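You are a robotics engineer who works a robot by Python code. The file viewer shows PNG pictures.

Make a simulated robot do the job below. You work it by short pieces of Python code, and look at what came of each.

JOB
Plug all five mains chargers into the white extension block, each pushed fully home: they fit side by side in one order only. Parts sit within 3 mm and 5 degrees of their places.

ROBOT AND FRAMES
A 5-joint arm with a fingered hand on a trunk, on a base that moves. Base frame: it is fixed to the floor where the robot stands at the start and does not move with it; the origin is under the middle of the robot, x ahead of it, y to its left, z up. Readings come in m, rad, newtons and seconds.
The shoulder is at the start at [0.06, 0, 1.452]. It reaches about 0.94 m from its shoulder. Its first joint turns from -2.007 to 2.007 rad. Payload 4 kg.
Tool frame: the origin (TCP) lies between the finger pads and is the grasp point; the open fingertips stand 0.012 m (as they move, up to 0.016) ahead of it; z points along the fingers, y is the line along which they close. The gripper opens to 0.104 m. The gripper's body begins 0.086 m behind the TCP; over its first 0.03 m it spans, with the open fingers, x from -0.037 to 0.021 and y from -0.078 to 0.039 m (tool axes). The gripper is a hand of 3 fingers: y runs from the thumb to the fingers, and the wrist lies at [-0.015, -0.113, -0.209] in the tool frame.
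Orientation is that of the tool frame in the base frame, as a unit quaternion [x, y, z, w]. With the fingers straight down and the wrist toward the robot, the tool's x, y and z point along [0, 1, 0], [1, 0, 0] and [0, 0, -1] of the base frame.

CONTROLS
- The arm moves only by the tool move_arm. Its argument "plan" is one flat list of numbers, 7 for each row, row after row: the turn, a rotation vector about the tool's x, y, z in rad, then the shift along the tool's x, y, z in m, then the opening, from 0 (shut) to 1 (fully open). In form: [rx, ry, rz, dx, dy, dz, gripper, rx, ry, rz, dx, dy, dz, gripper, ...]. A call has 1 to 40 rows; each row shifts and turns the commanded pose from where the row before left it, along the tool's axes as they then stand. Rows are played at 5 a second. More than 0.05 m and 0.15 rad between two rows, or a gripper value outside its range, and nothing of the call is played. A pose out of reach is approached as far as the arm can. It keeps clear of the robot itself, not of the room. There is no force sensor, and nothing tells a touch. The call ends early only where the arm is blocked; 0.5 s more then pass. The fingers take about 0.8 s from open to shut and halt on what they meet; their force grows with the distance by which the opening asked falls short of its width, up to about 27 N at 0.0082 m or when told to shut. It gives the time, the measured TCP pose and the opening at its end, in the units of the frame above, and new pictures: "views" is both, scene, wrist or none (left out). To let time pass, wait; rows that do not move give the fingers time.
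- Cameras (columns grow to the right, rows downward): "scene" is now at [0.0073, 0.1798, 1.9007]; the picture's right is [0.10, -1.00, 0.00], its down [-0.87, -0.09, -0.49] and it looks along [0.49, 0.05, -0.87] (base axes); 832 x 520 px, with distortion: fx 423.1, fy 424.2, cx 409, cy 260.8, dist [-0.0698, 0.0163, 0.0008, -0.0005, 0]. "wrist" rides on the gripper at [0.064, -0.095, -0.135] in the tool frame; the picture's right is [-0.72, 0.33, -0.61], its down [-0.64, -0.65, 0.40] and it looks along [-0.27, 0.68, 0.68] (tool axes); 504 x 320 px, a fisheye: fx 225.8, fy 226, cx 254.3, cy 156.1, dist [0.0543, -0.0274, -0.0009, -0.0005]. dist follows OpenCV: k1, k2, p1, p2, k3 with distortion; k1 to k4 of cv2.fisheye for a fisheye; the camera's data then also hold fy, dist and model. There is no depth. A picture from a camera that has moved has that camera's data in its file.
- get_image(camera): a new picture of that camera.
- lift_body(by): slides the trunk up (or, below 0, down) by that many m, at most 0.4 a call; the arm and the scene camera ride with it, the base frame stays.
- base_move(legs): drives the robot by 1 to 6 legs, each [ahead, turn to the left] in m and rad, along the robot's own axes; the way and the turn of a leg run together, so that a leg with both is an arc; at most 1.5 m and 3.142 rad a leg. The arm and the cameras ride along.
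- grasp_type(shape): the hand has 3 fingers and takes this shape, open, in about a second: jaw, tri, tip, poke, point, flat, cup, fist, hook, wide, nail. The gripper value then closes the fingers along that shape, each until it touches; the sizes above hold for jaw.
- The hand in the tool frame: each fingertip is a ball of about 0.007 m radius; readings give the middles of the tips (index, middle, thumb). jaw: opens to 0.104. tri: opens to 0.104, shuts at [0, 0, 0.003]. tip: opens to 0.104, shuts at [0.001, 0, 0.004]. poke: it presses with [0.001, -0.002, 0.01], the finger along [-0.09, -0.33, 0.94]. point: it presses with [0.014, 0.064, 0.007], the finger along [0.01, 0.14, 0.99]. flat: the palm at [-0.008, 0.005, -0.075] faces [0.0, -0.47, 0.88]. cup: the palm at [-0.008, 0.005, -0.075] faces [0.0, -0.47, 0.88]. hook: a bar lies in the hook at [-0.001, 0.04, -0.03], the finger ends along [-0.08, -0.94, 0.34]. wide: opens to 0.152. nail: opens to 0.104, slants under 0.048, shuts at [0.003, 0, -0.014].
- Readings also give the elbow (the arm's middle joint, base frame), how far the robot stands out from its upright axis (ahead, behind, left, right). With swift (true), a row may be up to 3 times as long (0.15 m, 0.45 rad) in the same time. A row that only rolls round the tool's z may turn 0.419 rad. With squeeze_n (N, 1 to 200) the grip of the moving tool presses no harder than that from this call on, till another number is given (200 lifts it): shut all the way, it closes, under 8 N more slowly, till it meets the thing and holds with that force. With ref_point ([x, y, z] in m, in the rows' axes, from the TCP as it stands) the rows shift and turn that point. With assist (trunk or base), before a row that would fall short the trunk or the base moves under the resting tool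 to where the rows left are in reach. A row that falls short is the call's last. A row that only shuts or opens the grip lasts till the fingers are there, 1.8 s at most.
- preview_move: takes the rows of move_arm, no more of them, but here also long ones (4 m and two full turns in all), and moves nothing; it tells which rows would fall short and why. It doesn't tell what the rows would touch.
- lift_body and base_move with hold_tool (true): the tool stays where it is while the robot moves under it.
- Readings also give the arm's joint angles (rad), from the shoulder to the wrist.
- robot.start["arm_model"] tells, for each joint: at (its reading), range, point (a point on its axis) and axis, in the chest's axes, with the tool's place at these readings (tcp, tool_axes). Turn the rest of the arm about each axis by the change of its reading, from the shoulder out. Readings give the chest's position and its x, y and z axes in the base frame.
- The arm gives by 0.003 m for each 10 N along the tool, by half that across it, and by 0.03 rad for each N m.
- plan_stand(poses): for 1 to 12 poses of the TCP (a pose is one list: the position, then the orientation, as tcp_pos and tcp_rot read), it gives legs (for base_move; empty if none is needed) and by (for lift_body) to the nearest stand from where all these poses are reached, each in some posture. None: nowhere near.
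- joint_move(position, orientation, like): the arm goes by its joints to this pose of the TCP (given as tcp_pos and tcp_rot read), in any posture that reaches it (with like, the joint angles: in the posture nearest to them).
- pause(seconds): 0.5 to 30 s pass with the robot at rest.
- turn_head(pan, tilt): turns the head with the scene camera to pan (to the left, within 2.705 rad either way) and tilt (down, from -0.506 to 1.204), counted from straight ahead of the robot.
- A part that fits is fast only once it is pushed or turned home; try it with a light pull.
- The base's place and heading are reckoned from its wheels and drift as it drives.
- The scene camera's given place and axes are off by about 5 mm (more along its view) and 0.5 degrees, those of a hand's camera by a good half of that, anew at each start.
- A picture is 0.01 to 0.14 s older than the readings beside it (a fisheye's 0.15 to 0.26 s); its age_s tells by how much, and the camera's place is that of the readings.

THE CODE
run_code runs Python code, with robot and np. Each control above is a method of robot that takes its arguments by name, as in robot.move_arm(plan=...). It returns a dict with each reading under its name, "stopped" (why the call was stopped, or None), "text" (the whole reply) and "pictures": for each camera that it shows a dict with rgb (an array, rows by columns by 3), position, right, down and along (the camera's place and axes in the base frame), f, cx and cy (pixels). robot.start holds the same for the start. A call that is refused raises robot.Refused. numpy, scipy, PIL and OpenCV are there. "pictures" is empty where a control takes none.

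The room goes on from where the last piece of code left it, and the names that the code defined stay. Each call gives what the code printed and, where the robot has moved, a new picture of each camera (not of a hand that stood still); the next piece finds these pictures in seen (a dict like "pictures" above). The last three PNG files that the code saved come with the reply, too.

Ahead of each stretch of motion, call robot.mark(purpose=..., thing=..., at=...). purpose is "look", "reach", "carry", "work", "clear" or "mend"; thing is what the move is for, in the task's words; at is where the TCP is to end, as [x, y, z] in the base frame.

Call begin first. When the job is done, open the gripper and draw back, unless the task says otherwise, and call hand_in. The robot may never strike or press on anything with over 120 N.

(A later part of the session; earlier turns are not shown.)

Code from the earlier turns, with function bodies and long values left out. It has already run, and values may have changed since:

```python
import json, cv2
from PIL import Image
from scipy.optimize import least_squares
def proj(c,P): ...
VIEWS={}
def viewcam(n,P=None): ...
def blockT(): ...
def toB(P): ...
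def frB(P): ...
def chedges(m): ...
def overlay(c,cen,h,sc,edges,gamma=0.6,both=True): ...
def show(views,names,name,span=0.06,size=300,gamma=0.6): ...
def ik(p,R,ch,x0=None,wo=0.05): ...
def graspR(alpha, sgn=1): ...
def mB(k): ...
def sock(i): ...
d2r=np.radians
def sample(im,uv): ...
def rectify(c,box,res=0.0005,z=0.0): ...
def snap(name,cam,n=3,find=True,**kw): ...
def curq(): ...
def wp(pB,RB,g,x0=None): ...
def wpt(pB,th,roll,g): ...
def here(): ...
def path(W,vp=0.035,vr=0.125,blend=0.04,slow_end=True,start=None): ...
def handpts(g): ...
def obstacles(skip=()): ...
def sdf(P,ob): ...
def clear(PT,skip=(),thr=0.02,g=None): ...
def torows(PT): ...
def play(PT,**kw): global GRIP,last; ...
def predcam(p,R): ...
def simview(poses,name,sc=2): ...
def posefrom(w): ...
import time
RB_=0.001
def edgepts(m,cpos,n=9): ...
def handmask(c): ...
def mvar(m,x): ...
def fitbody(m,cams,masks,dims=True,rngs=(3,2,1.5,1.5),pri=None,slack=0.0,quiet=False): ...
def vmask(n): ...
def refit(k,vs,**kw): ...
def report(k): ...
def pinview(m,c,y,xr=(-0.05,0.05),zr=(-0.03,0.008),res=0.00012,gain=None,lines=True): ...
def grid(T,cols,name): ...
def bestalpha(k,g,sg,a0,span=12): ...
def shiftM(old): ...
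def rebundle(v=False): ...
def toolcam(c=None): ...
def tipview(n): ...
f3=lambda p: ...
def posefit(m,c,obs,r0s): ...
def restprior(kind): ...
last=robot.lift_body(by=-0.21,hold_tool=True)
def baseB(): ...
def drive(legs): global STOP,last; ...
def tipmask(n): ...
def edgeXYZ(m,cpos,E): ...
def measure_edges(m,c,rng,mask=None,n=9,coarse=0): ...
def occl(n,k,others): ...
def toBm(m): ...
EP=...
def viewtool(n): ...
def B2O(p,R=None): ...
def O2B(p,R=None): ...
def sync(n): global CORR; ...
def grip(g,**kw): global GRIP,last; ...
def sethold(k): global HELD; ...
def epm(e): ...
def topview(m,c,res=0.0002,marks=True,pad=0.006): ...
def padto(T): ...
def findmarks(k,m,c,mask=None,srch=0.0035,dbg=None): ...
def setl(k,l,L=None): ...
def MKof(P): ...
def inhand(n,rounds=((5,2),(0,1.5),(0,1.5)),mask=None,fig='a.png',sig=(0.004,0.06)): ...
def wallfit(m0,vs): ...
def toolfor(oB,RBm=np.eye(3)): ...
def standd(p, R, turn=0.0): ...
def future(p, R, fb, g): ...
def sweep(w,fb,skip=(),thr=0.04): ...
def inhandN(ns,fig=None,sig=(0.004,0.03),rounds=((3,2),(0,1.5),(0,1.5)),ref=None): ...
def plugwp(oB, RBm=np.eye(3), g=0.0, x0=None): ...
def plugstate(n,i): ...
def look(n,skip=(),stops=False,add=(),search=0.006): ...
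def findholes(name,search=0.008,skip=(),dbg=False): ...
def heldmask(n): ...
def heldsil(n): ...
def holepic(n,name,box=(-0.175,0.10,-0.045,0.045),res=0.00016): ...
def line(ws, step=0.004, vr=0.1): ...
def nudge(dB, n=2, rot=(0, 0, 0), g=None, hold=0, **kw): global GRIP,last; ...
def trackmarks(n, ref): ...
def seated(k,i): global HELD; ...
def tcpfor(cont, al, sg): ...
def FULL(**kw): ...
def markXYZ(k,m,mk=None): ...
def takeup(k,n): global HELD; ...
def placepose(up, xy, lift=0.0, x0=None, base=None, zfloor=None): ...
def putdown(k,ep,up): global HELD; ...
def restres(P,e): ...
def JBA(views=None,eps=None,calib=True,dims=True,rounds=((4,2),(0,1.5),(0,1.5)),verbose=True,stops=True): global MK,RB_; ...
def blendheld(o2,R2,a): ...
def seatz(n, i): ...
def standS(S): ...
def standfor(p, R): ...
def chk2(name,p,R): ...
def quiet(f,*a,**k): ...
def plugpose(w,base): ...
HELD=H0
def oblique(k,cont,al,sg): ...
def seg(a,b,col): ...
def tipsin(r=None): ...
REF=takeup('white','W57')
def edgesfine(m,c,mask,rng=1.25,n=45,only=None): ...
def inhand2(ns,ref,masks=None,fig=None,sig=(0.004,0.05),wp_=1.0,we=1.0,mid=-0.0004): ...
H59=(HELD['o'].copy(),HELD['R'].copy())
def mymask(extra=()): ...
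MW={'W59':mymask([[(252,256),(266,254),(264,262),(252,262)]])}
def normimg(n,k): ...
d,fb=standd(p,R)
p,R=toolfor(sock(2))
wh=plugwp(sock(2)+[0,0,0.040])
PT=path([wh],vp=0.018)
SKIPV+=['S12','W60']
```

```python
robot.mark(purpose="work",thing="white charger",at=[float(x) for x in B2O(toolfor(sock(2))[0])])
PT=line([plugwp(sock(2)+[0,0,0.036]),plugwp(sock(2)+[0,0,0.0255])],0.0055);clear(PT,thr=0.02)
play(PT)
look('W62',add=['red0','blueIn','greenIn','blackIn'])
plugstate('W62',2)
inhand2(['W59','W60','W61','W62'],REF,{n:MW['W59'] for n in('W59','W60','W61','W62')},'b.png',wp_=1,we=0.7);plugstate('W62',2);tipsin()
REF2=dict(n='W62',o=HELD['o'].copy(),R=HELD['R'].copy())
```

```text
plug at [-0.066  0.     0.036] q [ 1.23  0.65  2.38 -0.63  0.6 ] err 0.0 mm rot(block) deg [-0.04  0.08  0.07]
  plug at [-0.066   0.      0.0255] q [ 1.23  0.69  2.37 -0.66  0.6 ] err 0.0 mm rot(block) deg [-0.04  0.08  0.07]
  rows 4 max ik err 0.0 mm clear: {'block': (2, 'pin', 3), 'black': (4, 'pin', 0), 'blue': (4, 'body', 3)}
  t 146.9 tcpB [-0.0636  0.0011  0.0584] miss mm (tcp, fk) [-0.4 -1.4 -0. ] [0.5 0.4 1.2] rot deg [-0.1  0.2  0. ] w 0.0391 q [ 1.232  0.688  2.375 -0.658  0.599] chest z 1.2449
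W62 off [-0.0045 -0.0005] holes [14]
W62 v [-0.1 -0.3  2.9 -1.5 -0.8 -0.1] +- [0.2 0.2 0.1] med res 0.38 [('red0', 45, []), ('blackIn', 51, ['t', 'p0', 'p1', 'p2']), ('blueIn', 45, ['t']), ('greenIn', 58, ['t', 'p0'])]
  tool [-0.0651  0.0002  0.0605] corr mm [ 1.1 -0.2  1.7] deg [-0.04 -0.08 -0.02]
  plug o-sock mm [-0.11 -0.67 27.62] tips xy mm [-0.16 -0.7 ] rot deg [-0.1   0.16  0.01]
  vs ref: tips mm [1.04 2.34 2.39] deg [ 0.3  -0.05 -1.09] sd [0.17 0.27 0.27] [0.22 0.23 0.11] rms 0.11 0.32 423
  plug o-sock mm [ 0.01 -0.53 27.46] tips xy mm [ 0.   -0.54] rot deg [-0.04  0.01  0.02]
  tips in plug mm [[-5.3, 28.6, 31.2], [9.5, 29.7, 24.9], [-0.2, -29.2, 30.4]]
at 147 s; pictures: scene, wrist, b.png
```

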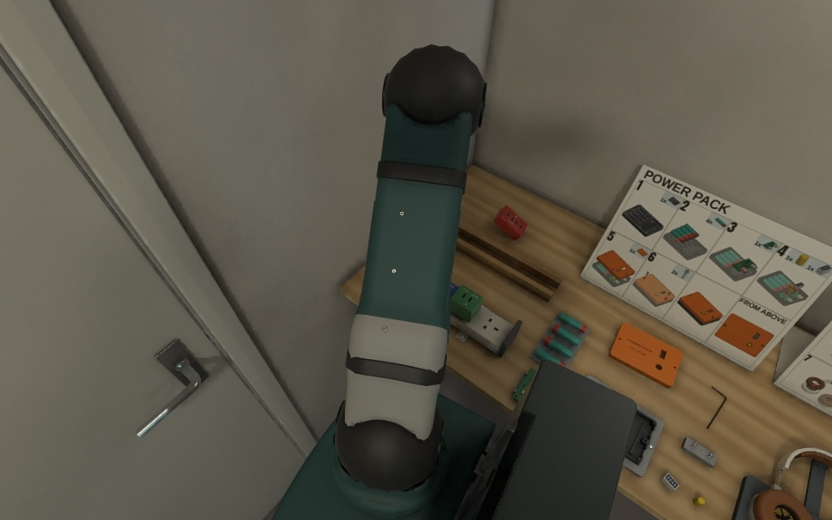

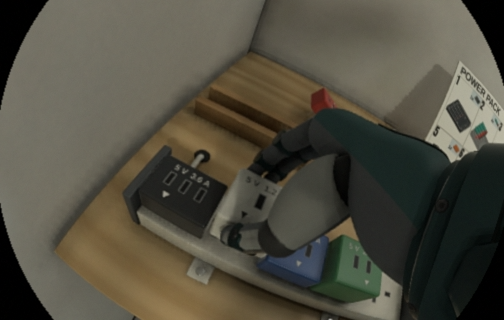

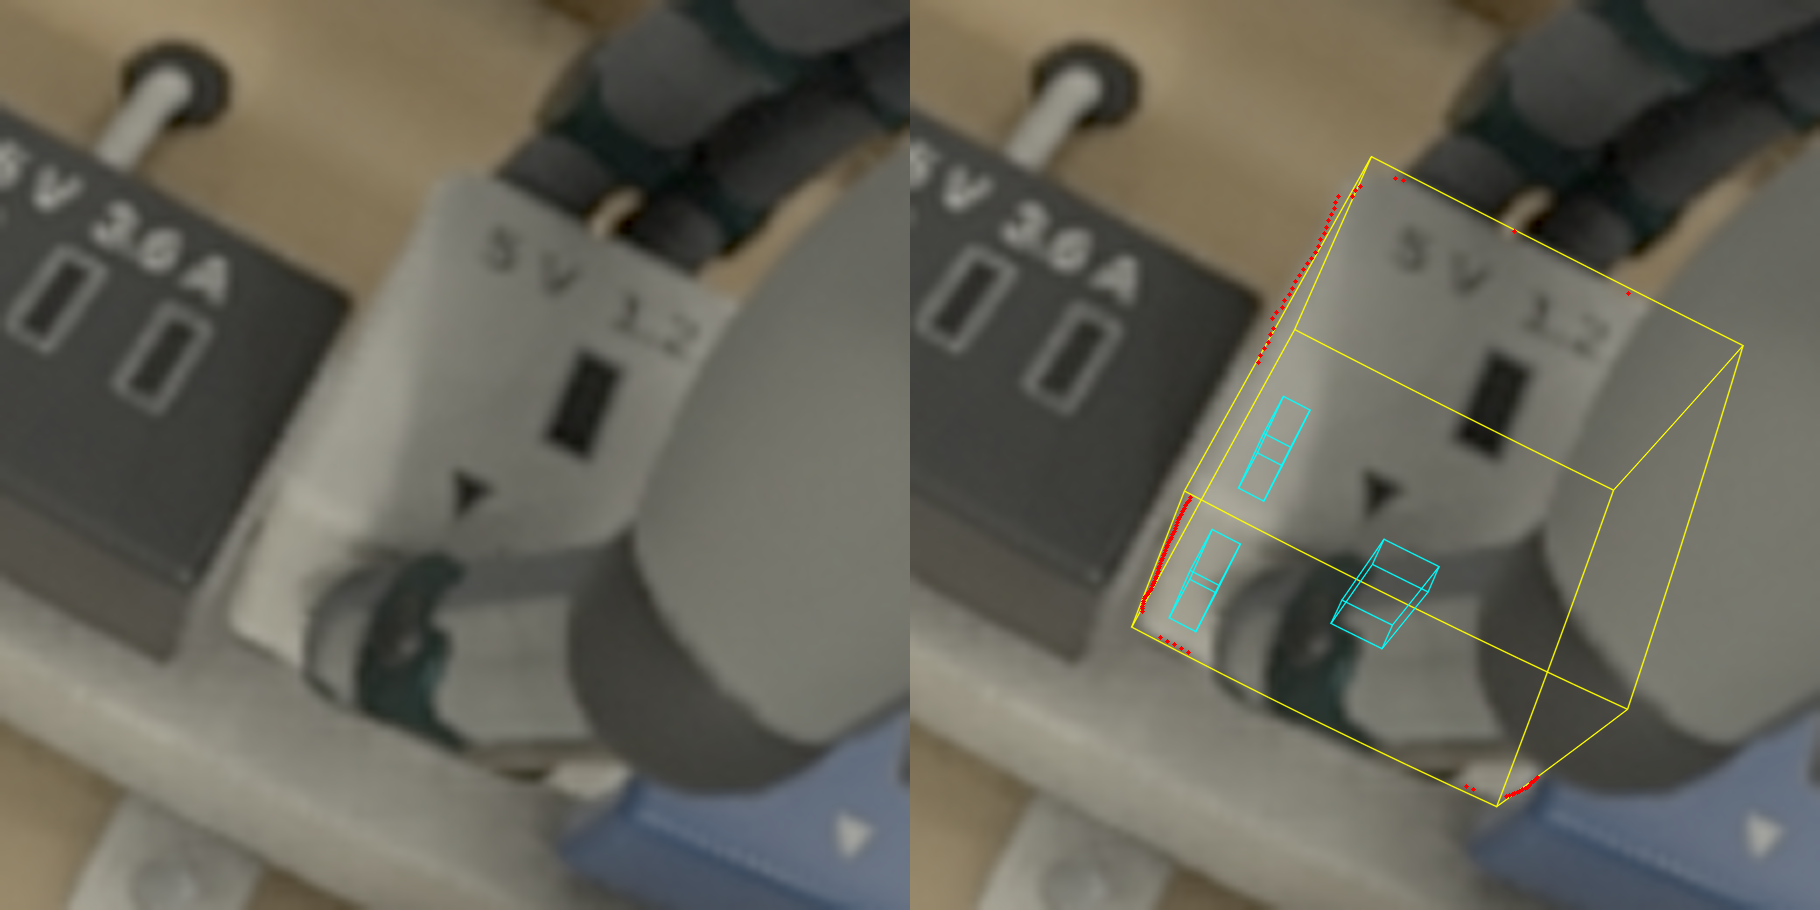

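```python
AD=['red0','blueIn','greenIn','blackIn']
nudge([0,0.0002,-0.0088],n=3)
look('W63',add=AD)
inhand2(['W63'],REF2,{'W63':MW['W59']},None,wp_=1,we=0.2);plugstate('W63',2)
```

```text
moved fk mm [ 0.4 -1.  -9.9] tcp [-0.0638  0.0011  0.0504] w 0.0391 None
W63 off [-0.0025 -0.0015] holes [14]
W63 v [-1.1 -0.9  1.  -1.4 -1.3 -0.8] +- [0.2 0.2 0.1] med res 0.48 [('red0', 48, []), ('blackIn', 61, ['t', 'p0', 'p1', 'p2']), ('blueIn', 43, ['t']), ('greenIn', 49, ['t'])]
  tool [-0.0644  0.0003  0.0497] corr mm [1.5 0.9 0.8] deg [ 0.09 -0.06 -0.08]
  vs ref: tips mm [-1.12 -0.35  0.26] deg [-0.27  1.16 -0.2 ] sd [0.31 0.5  0.45] [0.34 0.4  0.11] rms 0.07 0.15 117
  plug o-sock mm [ 0.02 -0.67 16.88] tips xy mm [-0.34 -0.75] rot deg [-0.27  1.14 -0.24]
at 148 s; pictures: scene, wrist
```

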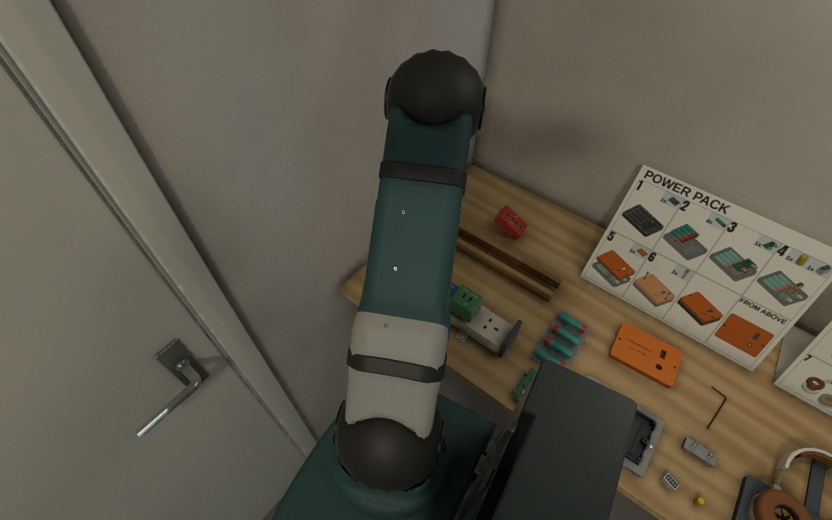

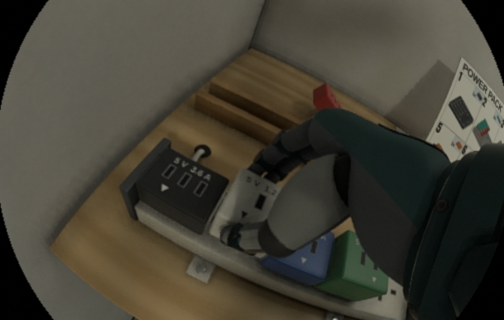

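```python
nudge([-0.0004,0.0002,-0.008],n=3)
look('W64',add=AD)
inhand2(['W64'],REF2,{'W64':MW['W59']},None,wp_=1,we=0.2);plugstate('W64',2)
```

```text
moved fk mm [ 1.3  1.3 -6.7] tcp [-0.0626  0.0011  0.0439] w 0.0391 None
W64 off [-0.0015 -0.0015] holes [14]
W64 v [-0.2 -0.3  1.2  0.5 -1.  -1.2] +- [0.2 0.2 0.1] med res 0.46 [('red0', 51, []), ('blackIn', 63, ['t', 'p0', 'p1', 'p2']), ('blueIn', 40, ['t']), ('greenIn', 50, ['t'])]
  tool [-0.0648  0.0004  0.044 ] corr mm [-0.3 -0.4  1.8] deg [ 0.12  0.04 -0.06]
  vs ref: tips mm [-0.74 -0.5   0.54] deg [-0.41  0.65 -0.44] sd [0.31 0.5  0.45] [0.34 0.41 0.12] rms 0.08 0.13 114
  plug o-sock mm [-0.3  -0.67 11.48] tips xy mm [-0.56 -0.76] rot deg [-0.3   0.82 -0.5 ]
at 149 s; pictures: scene, wrist
```

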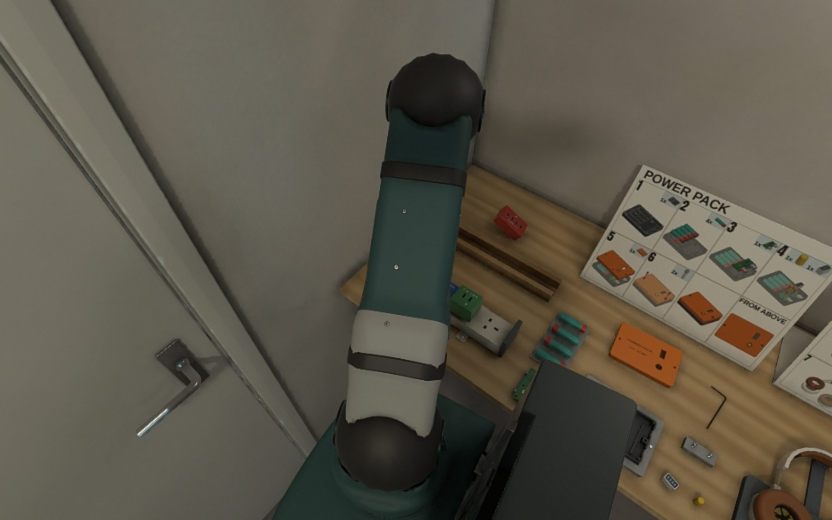

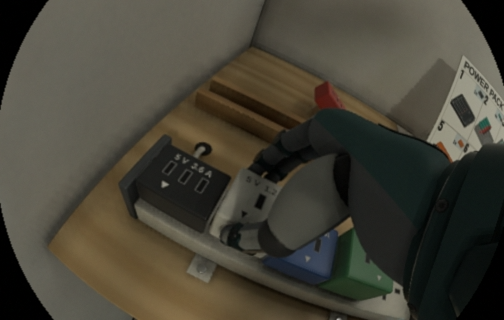

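```python
nudge([0,0,-0.020],n=5)
look('W65',add=AD)
inhand2(['W65'],REF2,{'W65':MW['W59']},'b.png',wp_=1,we=0.2);seatz('W65',2);tipsin()
```

```text
moved fk mm [ -0.6  -0.6 -10.2] tcp [-0.065  -0.0002  0.0347] w 0.0399 None
W65 off [ 0.    -0.002] holes []
W65 v [-0.3 -0.4  0.   1.1  0.6 -0.1] +- [0.2 0.2 0.1] med res 0.41 [('red0', 56, []), ('blackIn', 63, ['t', 'p0', 'p1', 'p2']), ('blueIn', 35, ['t']), ('greenIn', 43, [])]
  tool [-0.0652  0.0005  0.0323] corr mm [-0.   0.4  0.3] deg [ 0.09  0.07 -0.09]
  vs ref: tips mm [-0.23 -0.49  1.74] deg [-0.13 -0.27 -0.65] sd [0.3  0.45 0.4 ] [0.32 0.4  0.11] rms 0.12 0.11 113
  plug o-sock mm [-0.47 -0.5   0.97] tips xy mm [-0.48 -0.43] rot deg [ 0.21  0.03 -0.7 ]
   along the ray to v=0: x -0.41 z -0.00 mm
  tips in plug mm [[-6.0, 28.8, 29.9], [7.6, 29.4, 23.8], [1.0, -29.8, 28.9]]
at 150 s; pictures: scene, wrist, b.png
```

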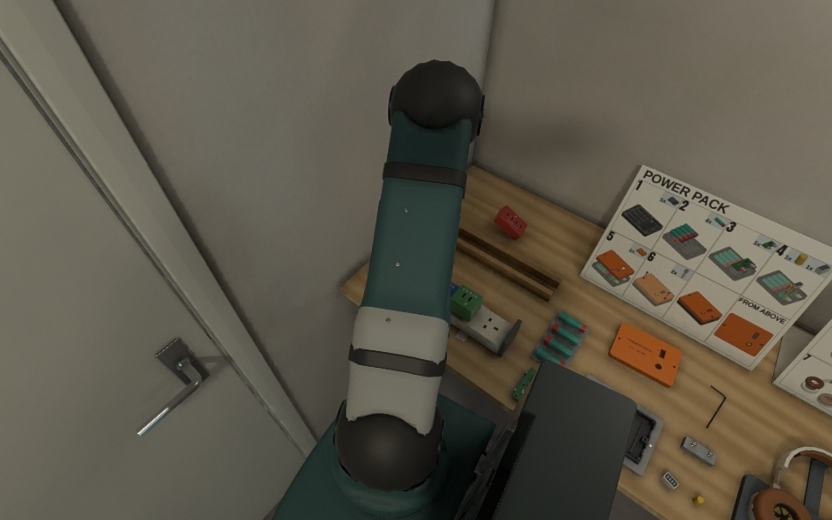

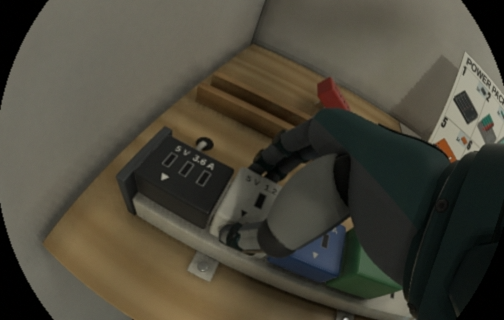

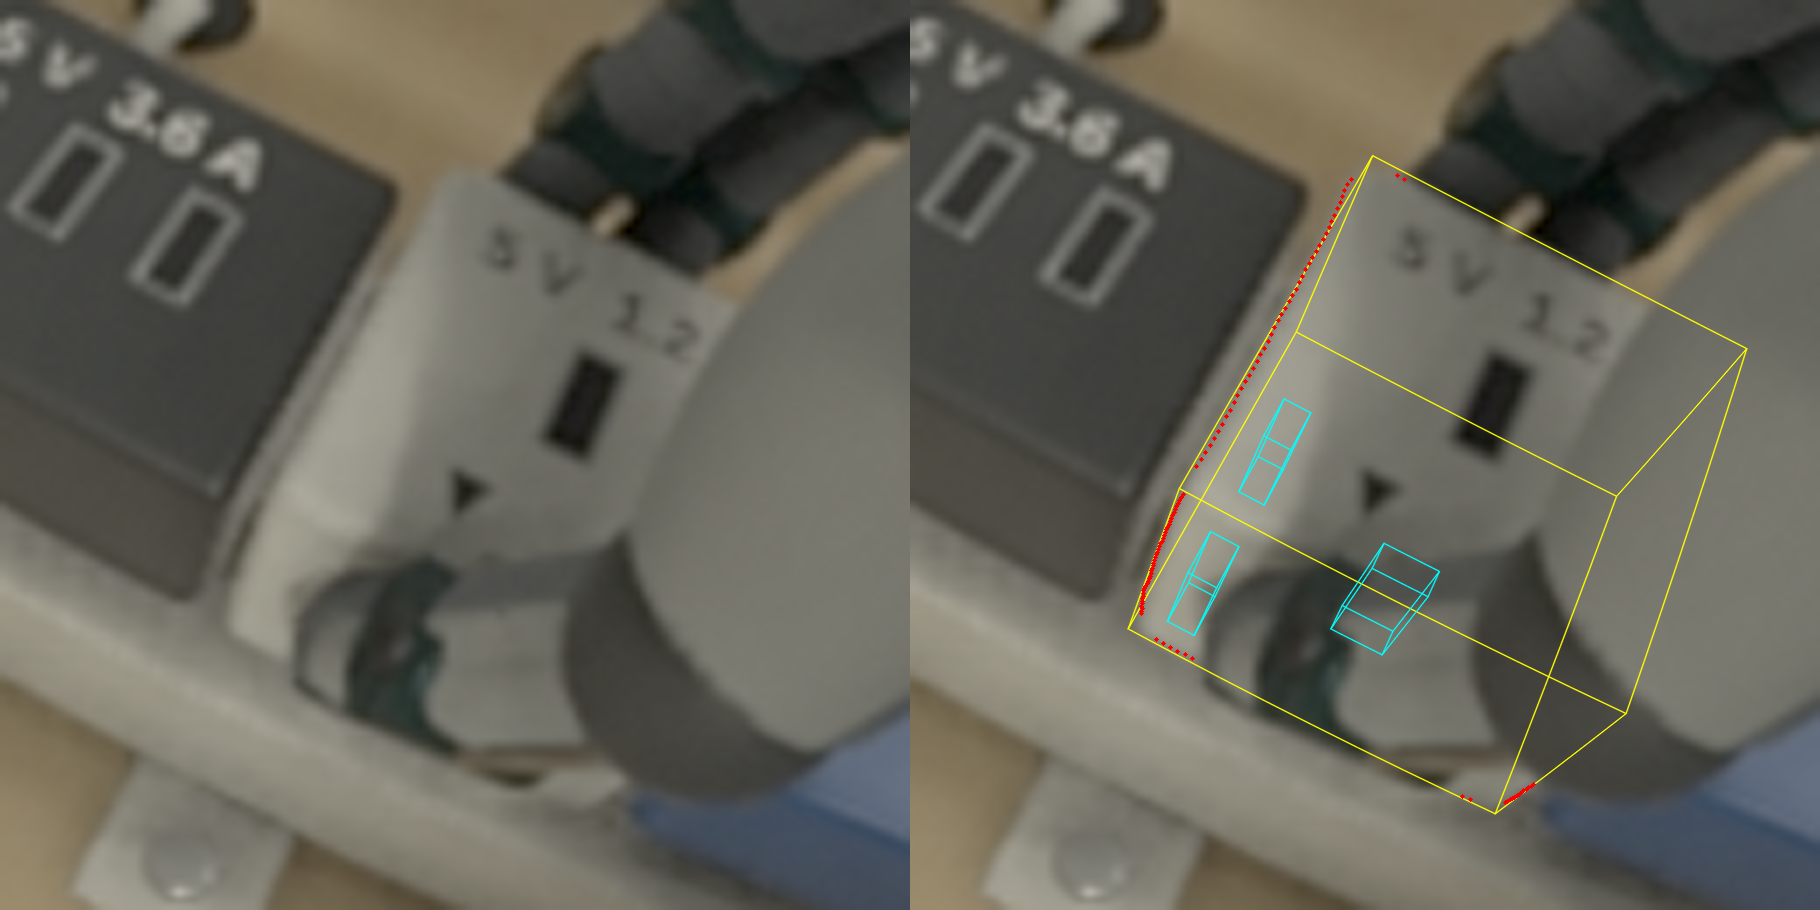

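```python
nudge([0,0,-0.0025],n=1)
look('W66',add=AD)
inhand2(['W66'],REF2,{'W66':MW['W59']},None,wp_=1,we=0.2);seatz('W66',2)
```

```text
moved fk mm [-0.3  0.4 -2.1] tcp [-0.0644  0.0015  0.0312] w 0.0402 None
W66 off [-0.001 -0.002] holes []
W66 v [-0.7 -0.3  0.8  0.8 -1.2  0.1] +- [0.2 0.2 0.1] med res 0.35 [('red0', 56, []), ('blackIn', 56, ['t', 'p0', 'p1', 'p2']), ('blueIn', 35, ['t']), ('greenIn', 41, [])]
  tool [-0.0653  0.0008  0.0309] corr mm [0.2 0.4 0.9] deg [ 0.08  0.04 -0.07]
  vs ref: tips mm [-0.07 -1.37  3.49] deg [-0.42 -0.38 -0.63] sd [0.31 0.47 0.42] [0.32 0.41 0.11] rms 0.16 0.13 112
  plug o-sock mm [-0.46 -0.91  1.3 ] tips xy mm [-0.45 -0.91] rot deg [ 0.02 -0.06 -0.67]
   along the ray to v=0: x -0.44 z -0.07 mm
at 150 s; pictures: scene, wrist
```

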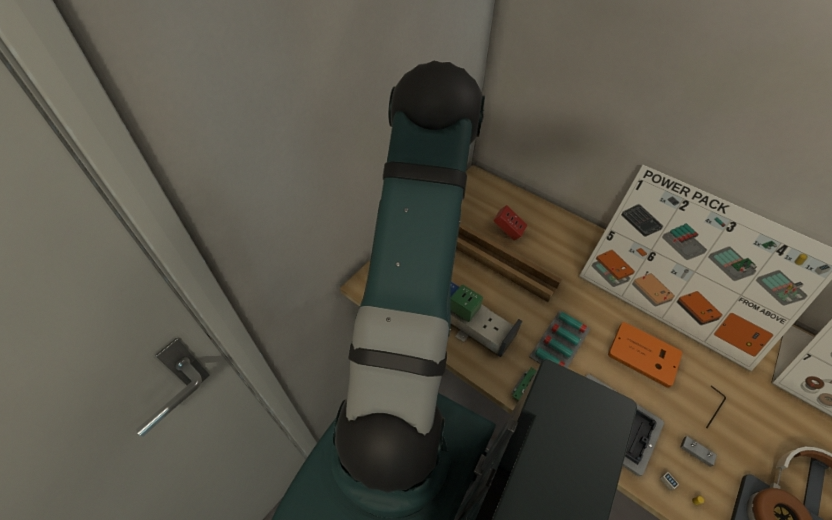

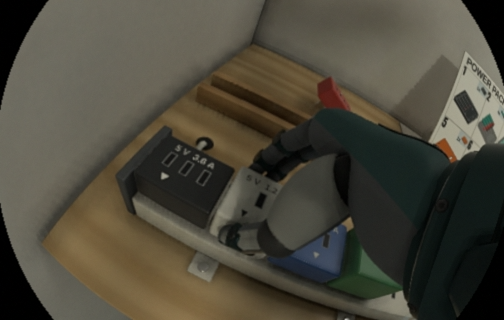

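```python
nudge([0,0,0.0145],n=3)
look('W67',add=AD)
inhand2(['W67'],REF2,{'W67':MW['W59']},None,wp_=1,we=0.2);seatz('W67',2)
```

```text
moved fk mm [-0.   1.6  3.1] tcp [-0.0656  0.001   0.0336] w 0.039 None
W67 off [-0.0005 -0.002 ] holes []
W67 v [-0.5 -0.9 -1.3 -0.9 -0.5  1.4] +- [0.2 0.2 0.1] med res 0.37 [('red0', 57, []), ('blackIn', 61, ['t', 'p0', 'p1', 'p2']), ('blueIn', 35, ['t']), ('greenIn', 44, [])]
  tool [-0.0652  0.0009  0.031 ] corr mm [ 0.2 -1.1 -2. ] deg [-0.09 -0.09 -0.01]
  vs ref: tips mm [-0.34 -1.04  3.12] deg [-0.05 -0.05 -0.65] sd [0.31 0.51 0.46] [0.35 0.42 0.12] rms 0.14 0.11 114
  plug o-sock mm [-0.38 -0.84  1.09] tips xy mm [-0.35 -0.87] rot deg [-0.1  -0.11 -0.64]
   along the ray to v=0: x -0.40 z -0.08 mm
at 151 s; pictures: scene, wrist
```

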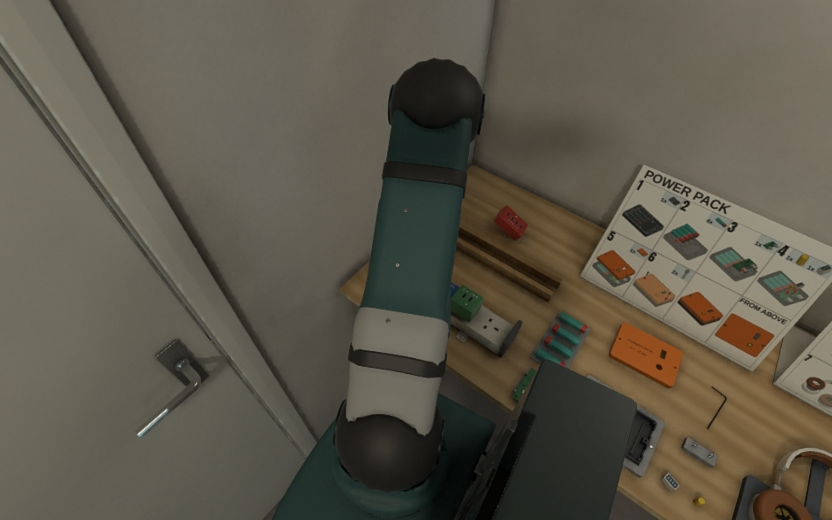

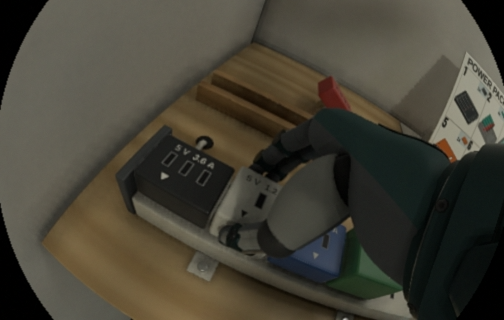

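```python
robot.mark(purpose="clear",thing="white charger",at=[float(x) for x in B2O(np.array([-0.06,0.0,0.09]))])
grip(0.68);seated('white',2)
look('W68',add=AD+['whiteIn'])
o,R=mB('red');contR=(0.0,0,0.019)
for a in(6,7,8,9,10):
    g=tcpfor(contR,a,-1);chk2('pick a%d'%a,o+R@g,R@graspR(d2r(a),-1));chk2('   ins',sock(5)+g,graspR(d2r(a),-1))
clear([dict(B=(o+R@g,R@graspR(d2r(8),-1)),g=0.68,p=None,R=None)],thr=0.04)
# right end wall
def wallm(x): return dict(o=frB(np.array([x[0],x[3],-0.0353])),R=blockT()[1],l=0.0,r=x[1],w=x[2],h=x[4]+0.0353)
xw=np.array([0.172,0.008,0.066,0.0,0.030]);T=[]
for n in('W40','W48','W56','W59','W60','S8','S9','S13'):
    c=viewcam(n);m=wallm(xw);cen=m['o']+m['R']@[0.004,0,0.045];uv=proj(c,cen);h=int(0.055*c['f']/np.linalg.norm(cen-c['position']))+1
    T.append(cv2.resize(overlay(c,uv,h,int(np.ceil(400/(2*h)))+1,chedges(m)[:12],0.5),(400,800),interpolation=cv2.INTER_AREA))
Image.fromarray(np.hstack(T[:4])).save('a.png');Image.fromarray(np.hstack(T[4:])).save('b.png')
```

```text
grip 0.0715 [[0.0061, 0.0437, 0.0043], [-0.0119, 0.0432, 0.004], [0.0, -0.0448, 0.0033]] None
W68 off [-0.0005 -0.0025] holes []
W68 v [-0.2 -0.7  0.6  1.5  0.1 -0.1] +- [0.2 0.2 0.1] med res 0.46 [('red0', 57, []), ('blackIn', 63, ['t', 'p0', 'p1', 'p2']), ('blueIn', 35, ['t']), ('greenIn', 43, []), ('whiteIn', 25, ['t', 'p0'])]
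  tool [-0.0644  0.0011  0.0323] corr mm [ 0.4 -0.5 -1.3] deg [-0.06  0.06 -0.03]
pick a6            S=0.537 q=[1.06 1.6  0.44 0.33 0.66] err 0.0mm 0.0deg wrist [0.127 0.203 0.188] cam [0.022 0.206 0.154]
   ins             S=0.070 q=[1.86 0.98 1.62 1.19 2.97] err 0.0mm 0.0deg wrist [0.141 0.112 0.232] cam [0.212 0.094 0.15 ]
pick a7            S=0.522 q=[1.08 1.53 0.56 0.28 0.64] err 0.0mm 0.0deg wrist [0.123 0.202 0.189] cam [0.019 0.206 0.154]
   ins             S=0.062 q=[1.88 0.99 1.61 1.2  2.94] err 0.0mm 0.0deg wrist [0.145 0.112 0.232] cam [0.214 0.094 0.148]
pick a8            S=0.507 q=[1.1  1.49 0.65 0.25 0.62] err 0.0mm 0.0deg wrist [0.12  0.202 0.191] cam [0.017 0.205 0.154]
   ins             S=0.053 q=[1.9  0.99 1.59 1.21 2.91] err 0.0mm 0.0deg wrist [0.148 0.112 0.231] cam [0.216 0.094 0.147]
pick a9            S=0.491 q=[1.11 1.45 0.72 0.22 0.59] err 0.0mm 0.0deg wrist [0.117 0.201 0.193] cam [0.014 0.205 0.154]
   ins             S=0.045 q=[1.93 1.   1.58 1.23 2.88] err 0.0mm 0.0deg wrist [0.152 0.112 0.231] cam [0.219 0.094 0.146]
pick a10           S=0.475 q=[1.13 1.42 0.78 0.2  0.57] err 0.0mm 0.0deg wrist [0.114 0.201 0.194] cam [0.011 0.205 0.154]
   ins             S=0.037 q=[1.95 1.01 1.56 1.24 2.86] err 0.0mm 0.0deg wrist [0.156 0.112 0.231] cam [0.221 0.094 0.144]
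  rows 1 max ik err 0.0 mm clear: {'table': (24, 'ftip', 0), 'rail2': (33, 'ttip', 0), 'red': (10, 'ttip', 0)}
at 153 s; pictures: scene, wrist, a.png, b.png
```

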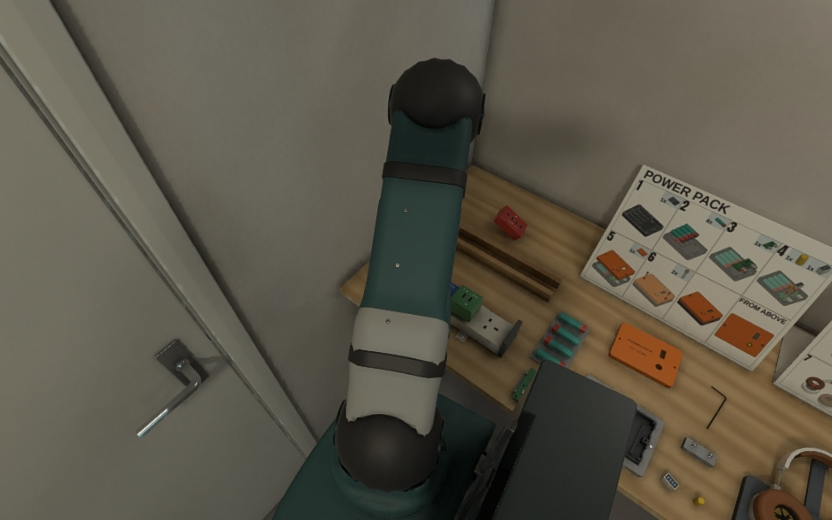

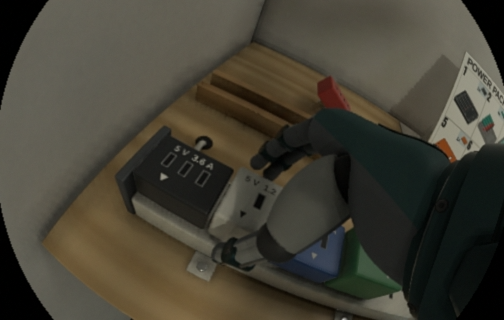

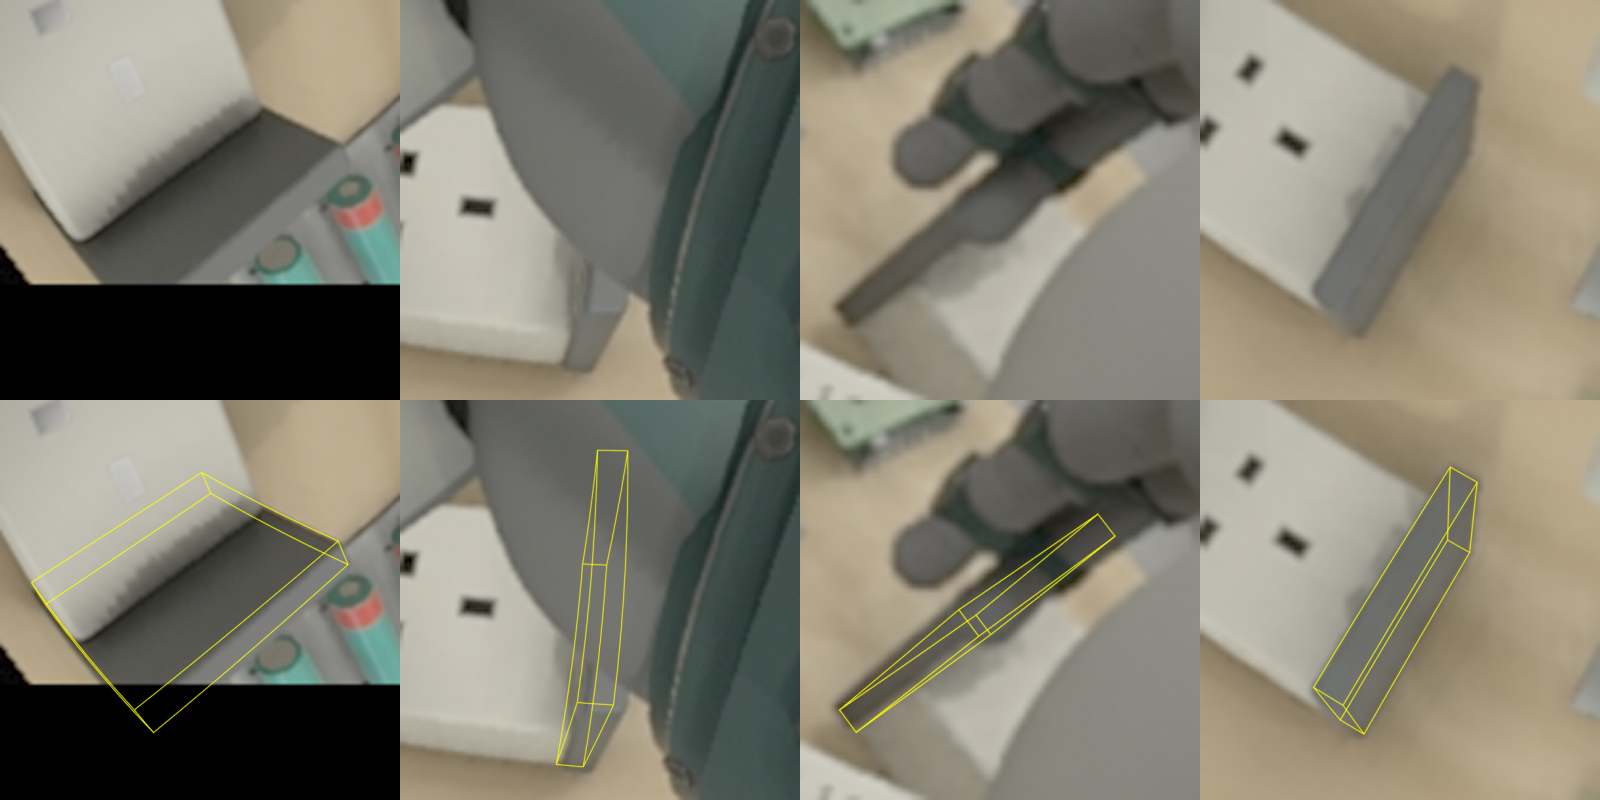

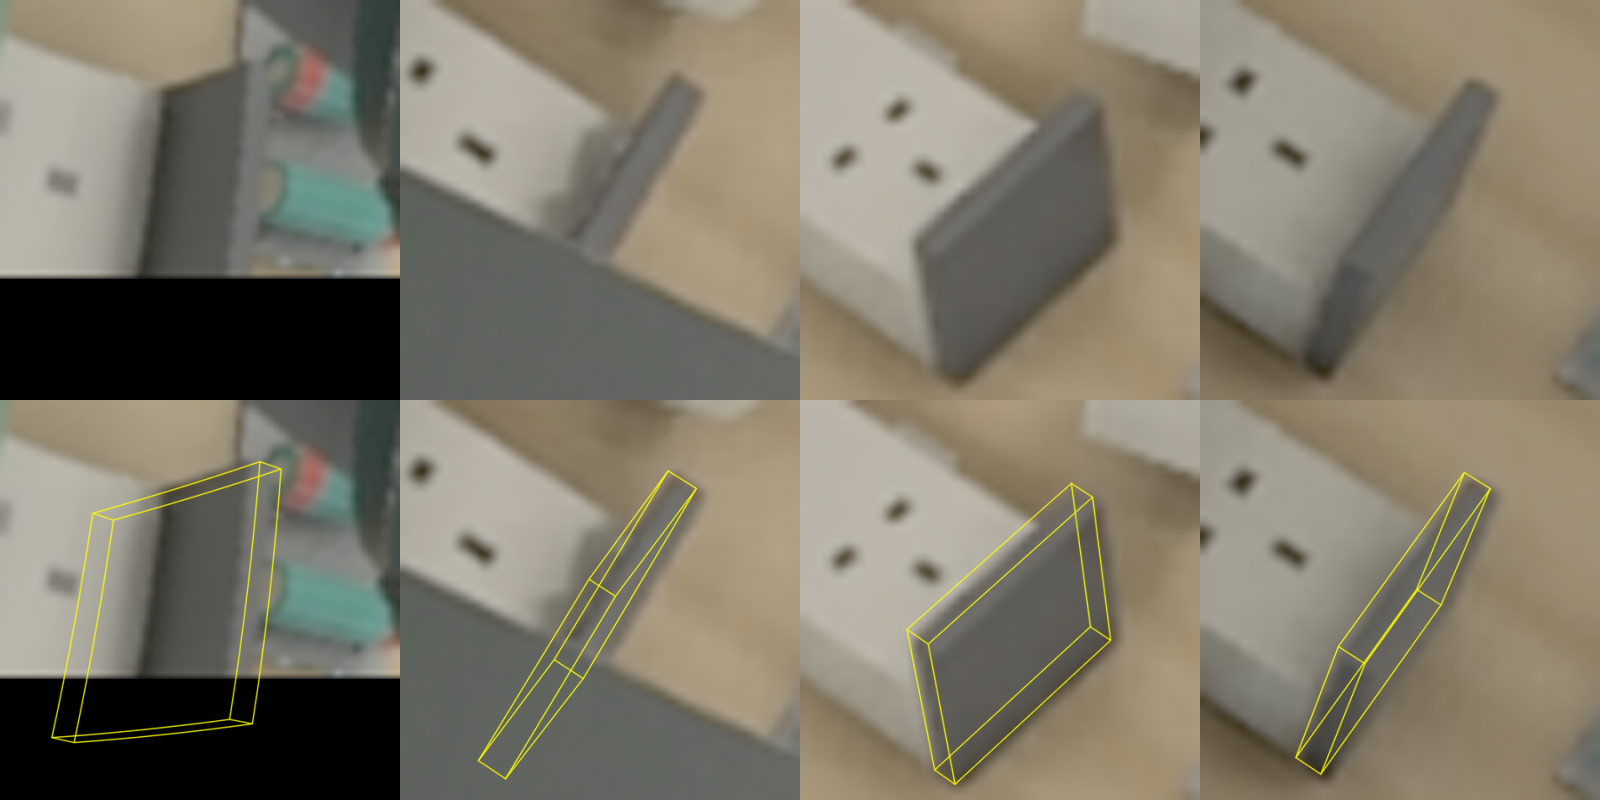

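```python
xw=np.array([0.174,0.008,0.066,0.0,0.029]);VW=['W40','W41','W48','W49','W56','S8','S9','S13','S7'];rb0=RB_;RB_=0.0005
for it in range(3):
    OBW=[]
    for n in VW:
        c=viewcam(n);ob=measure_edges(wallm(xw),c,1.5,vmask(n),n=15)
        if len(ob[0])==0: continue
        P,_=edgeXYZ(wallm(xw),c['position'],ob[0]);ok=np.array([toB(p)[2] for p in P])>0.004
        if ok.sum(): OBW.append((c,[a[ok] for a in ob]))
    so=least_squares(lambda x:np.concatenate([((proj(c,edgeXYZ(wallm(x),c['position'],E)[0])-tg)*N).sum(1)*w/0.5 for c,(E,tg,N,w) in OBW]),xw,x_scale=0.001,loss='cauchy');xw=so.x
print('wall u,thick,width,v,top',xw.round(4));RB_=rb0
al=7.5;gR=tcpfor(contR,al,-1);o,R=mB('red');pg=o+R@gR;Rg=R@graspR(d2r(al),-1)
d,fb=standd(pg,Rg);xg,_,_=ik(pg,Rg,fb)
h=here();p0=O2B(h[:3]);w0=wpt(p0+[0.005,0,0.05],h[3],h[4],0.68)
w1=wpt(np.array([-0.11,0.20,0.09]),xg[1]+xg[2]+xg[3],xg[4],0.68)
PT=path([w0,w1],vp=0.04,blend=0.03);clear(PT,thr=0.05);sweep(w1,fb,thr=0.08)
for s_ in PT: print(O2B(s_['p']).round(3), s_['x'].round(2))
print(robot.preview_move(plan=torows(PT))['text'])
```

```text
wall u,thick,width,v,top [ 0.1738  0.0092  0.069  -0.0001  0.0295]
  drive -0.342 -> base [ 0.5737 -0.3237] q [1.09 1.51 0.61 0.27 0.63] err 0.0 mm 0.00 deg
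  rows 8 max ik err 0.0 mm clear: {'block': (38, 'ftip', 0), 'black': (24, 'ftip', 0), 'white': (12, 'ttip', 0), 'blue': (29, 'ftip', 0)}
  rows 30 max ik err 0.0 mm clear: {'poster': (54, 'ftip', 29), 'red': (48, 'ftip', 7)}
[-0.063  0.001  0.052] [ 1.24  0.71  2.37 -0.67  0.6 ]
[-0.063  0.015  0.082] [ 1.25  0.61  2.36 -0.57  0.6 ]
[-0.072  0.052  0.084] [ 1.27  0.65  2.25 -0.49  0.6 ]
[-0.082  0.09   0.086] [ 1.28  0.69  2.12 -0.42  0.61]
[-0.091  0.127  0.087] [ 1.3   0.74  2.   -0.34  0.62]
[-0.101  0.165  0.089] [ 1.31  0.79  1.86 -0.26  0.62]
[-0.107  0.189  0.09 ] [ 1.31  0.83  1.77 -0.21  0.63]
[-0.11  0.2   0.09] [ 1.32  0.85  1.72 -0.19  0.63]
every row is in reach
fingertips at the last pose, as now bent (base frame): [[0.795, 0.136, 0.976], [0.789, 0.122, 0.969], [0.715, 0.169, 0.974]]
at 153 s; pictures: scene, wrist
```

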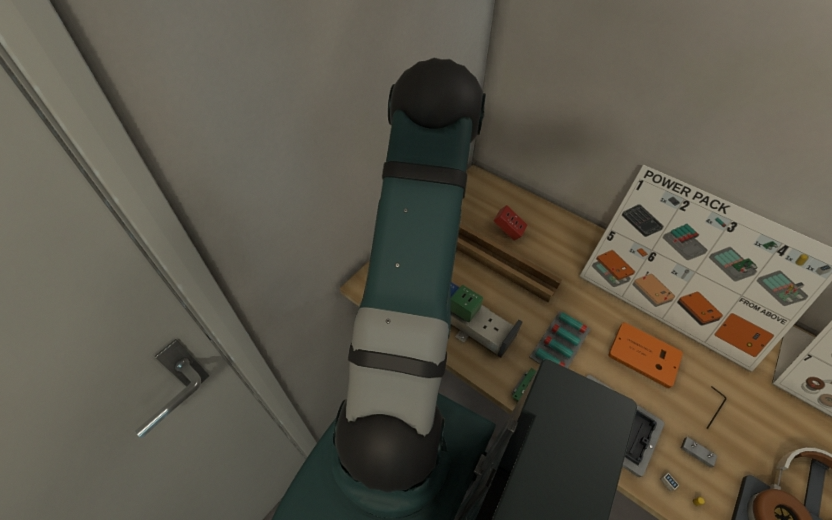

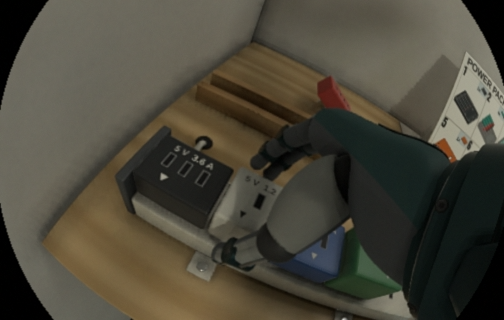

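```python
robot.mark(purpose="reach",thing="red charger",at=[float(x) for x in B2O(pg)])
play(PT)
drive([[float(d),0.0]])
CORR=(np.zeros(3),np.eye(3))
time.sleep(0.3);snap('S14','scene',4,search=0.012)
for e in('blackIn','whiteIn','blueIn','greenIn'): EP[e]['v'].append('S14')
look('W69',stops=True,search=0.012,add=['red0'])
JBA(views=['S14','W69'],eps=[],calib=False,dims=False,stops=True);sync('W69');baseB()
show(['W69'],['red'],'a.png',span=0.06,size=400)
show(['S14'],['black','white','blue','green'],'b.png',span=0.05,size=300)
```

```text
t 154.5 tcpB [-0.1087  0.1989  0.0885] miss mm (tcp, fk) [-1.5 -0.8 -1.5] [-1.7  0.  -1.7] rot deg [ 0.3 -0.2  0. ] w 0.0711 q [ 1.316  0.853  1.723 -0.185  0.625] chest z 1.2452
stopped None [0.0179, -0.2934, 1.346]
base [ 0.5688 -0.3241] heading 98.6 shoulder [ 0.5094 -0.3331]
S14 off [0.003 0.001] holes [12, 13, 14]
W69 off [-0.012  0.012] holes []
s_9 [0.0049 0.0022 0.0075] +- [0.0011 0.004  0.0049]
W69 v [ 0.   0.   0.5  0.5 -0.9 -0. ] +- [0.9 0.9 0.6] med res 0.33 [('red0', 63, ['t', 'p0', 'p1', 'p2', 'p3'])]
  tool [0.2233 0.2488 0.0894] corr mm [ 1.3 -0.1  0.4] deg [ 0.02  0.02 -0.01]
s_9 [0.0059 0.0027 0.0085] +- [0.001  0.0015 0.0018]
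S14 v [ 0.6  0.8 -0.3 -1.6  0.3  2.7] +- [0.8 0.8 0.8] med res 0.28 [('blackIn', 70, []), ('blueIn', 67, []), ('greenIn', 80, []), ('whiteIn', 75, [])]
W69 v [-0.6 -0.8  0.4 -0.3 -0.1 -0.5] +- [0.8 0.8 0.6] med res 0.32 [('red0', 63, ['t', 'p0', 'p1', 'p2', 'p3'])]
  tool [0.2229 0.2491 0.0893] corr mm [ 2.5 -0.5  0.4] deg [-0.01 -0.04 -0.03]
base [ 0.5663 -0.3262] heading 98.3 shoulder [ 0.5069 -0.3349]
at 157 s; pictures: scene, wrist, a.png, b.png
```

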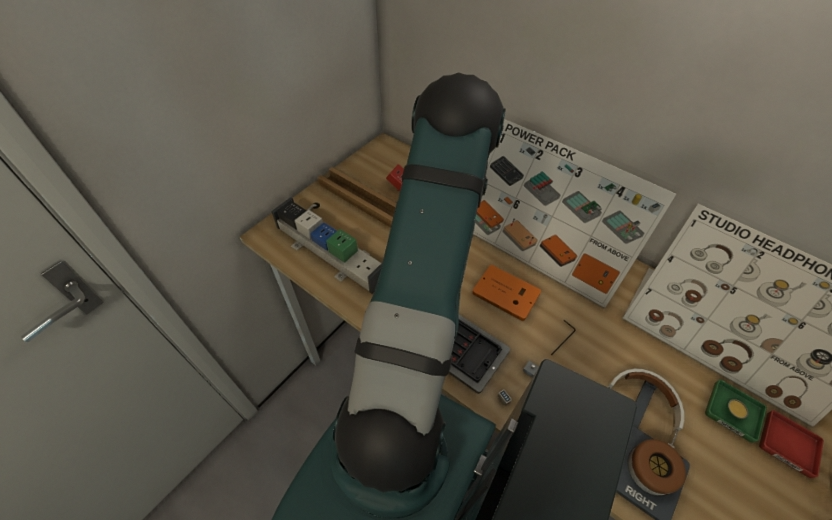

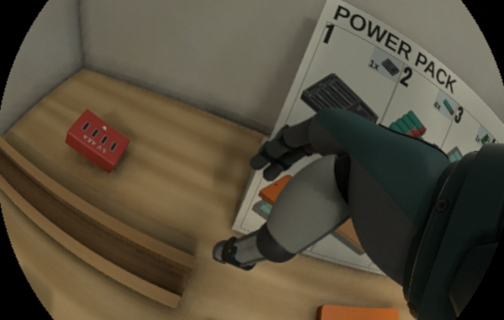

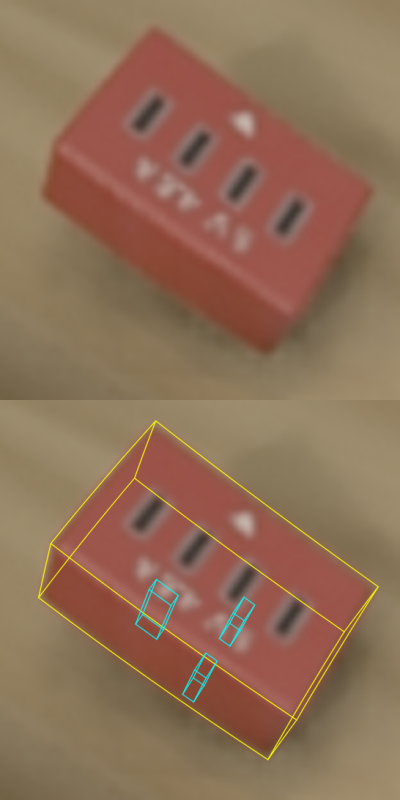

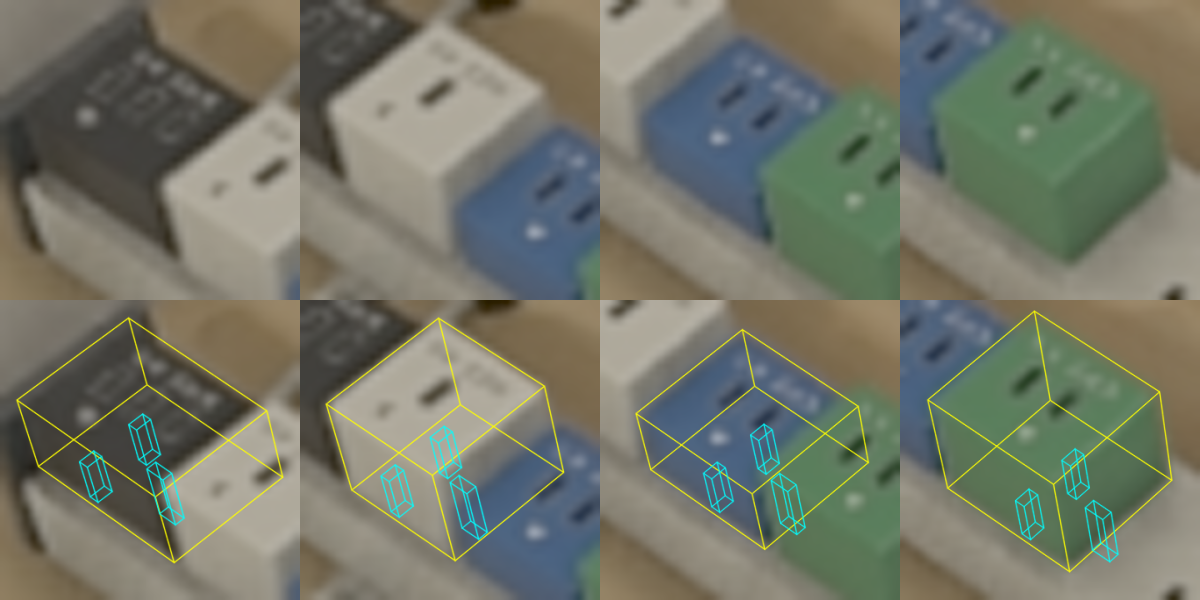

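```python
al=bestalpha('red',tcpfor(contR,7.5,-1),-1,8,span=4);gR=tcpfor(contR,al,-1);o,R=mB('red');pg=o+R@gR;Rg=R@graspR(d2r(al),-1)
wg=wp(pg,Rg,0.68,x0=curq());w1=wpt(pg-0.055*Rg[:,2],wg[3],wg[4],0.68)
PT=path([w1],vp=0.04);clear(PT,thr=0.05)
pv=robot.preview_move(plan=torows(PT))['text'];print(pv)
assert 'every row' in pv
play(PT)
look('W70',add=['red0'])
FULL();sync('W70')
show(['W70'],['red'],'a.png',span=0.06,size=500)
```

```text
alpha 8.1 err 0.00 deg
  wp [0.008 0.301 0.006] q [1.09 1.49 0.64 0.26 0.61] err 0.0 mm rot(tool) deg [ 0.  0. -0.]
  rows 7 max ik err 0.0 mm clear: {'red': (39, 'ttip', 6)}
every row is in reach
fingertips at the last pose, as now bent (base frame): [[0.842, -0.025, 0.942], [0.838, -0.041, 0.935], [0.757, -0.01, 0.94]]
  t 158.5 tcpB [0.0332 0.3055 0.0557] miss mm (tcp, fk) [ 0.2 -4.  -0.4] [-0.3 -4.2  1. ] rot deg [ 0.  -0.2 -0. ] w 0.0711 q [1.117 1.302 0.874 0.215 0.611] chest z 1.2454
W70 off [-0.006  0.006] holes []
W70 v [-3.2 -0.6 -0.2 -1.   2.4 -1.4] +- [0.4 0.4 0.5] med res 0.41 [('red0', 57, ['t', 'p1', 'p2', 'p3'])]
  tool [0.0327 0.3027 0.0549] corr mm [ 1.6 -2.9 -1.9] deg [-0.09 -0.12 -0.11]
s_9 [0.004  0.0023 0.0083] +- [0.0011 0.0017 0.0022]
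geo [0.066  0.0111 0.0222] +- [0.0001 0.     0.    ]
wrist [-0.001  -0.0027 -0.0012 -0.0026  0.0033  0.0002] +- [0.0003 0.0003 0.0004 0.0006 0.0006 0.0005]
mk [ 0.0159  0.001  -0.0149  0.0011] +- [0.     0.     0.     0.0001]
wd [0.0489 0.0008] +- [0.0001 0.0002]
d_black l,r,h [21.8 45.2 32.1] +- [0.06 0.08 0.12]
d_blue l,r,h [28.3 27.  28.2] +- [0.1  0.09 0.13]
d_green l,r,h [33.5 21.7 44.8] +- [0.12 0.13 0.12]
d_red l,r,h [40.1 39.4 30.1] +- [0.09 0.09 0.13]
d_white l,r,h [16.  33.5 40.7] +- [0.11 0.16 0.15]
W68 v [ 0.3  0.2  0.1  0.3  0.1 -0.6] +- [0.4 0.4 0.2] med res 0.32 [('red0', 57, []), ('blackIn', 63, ['t', 'p0', 'p1', 'p2']), ('blueIn', 35, ['t']), ('greenIn', 45, []), ('whiteIn', 25, ['t', 'p0'])]
S14 v [ 0.8  0.6 -0.2 -1.3 -1.1  2.6] +- [0.8 0.8 0.8] med res 0.23 [('blackIn', 64, []), ('blueIn', 66, []), ('greenIn', 80, []), ('whiteIn', 76, [])]
W69 v [ 0.8 -0.4  0.4  0.  -1.5 -0.9] +- [0.7 0.7 0.6] med res 0.32 [('red0', 63, ['t', 'p0', 'p1', 'p2', 'p3'])]
W70 v [-1.5 -0.2 -0.1 -0.1  0.9 -1.2] +- [0.7 0.7 0.5] med res 0.39 [('red0', 60, ['t', 'p1', 'p2', 'p3'])]
red  o [-0.0013  0.2989 -0.0146] l,r 40.1 39.4 Y az -171.4 tilt X 31.4 Y -0.2 zmin body -35.6 pins [-36.6 -36.5 -30.3]
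  tool [0.0328 0.3025 0.0551] corr mm [ 0.4 -1.4 -1.7] deg [-0.03 -0.04 -0.1 ]
at 158 s; pictures: scene, wrist, a.png
```

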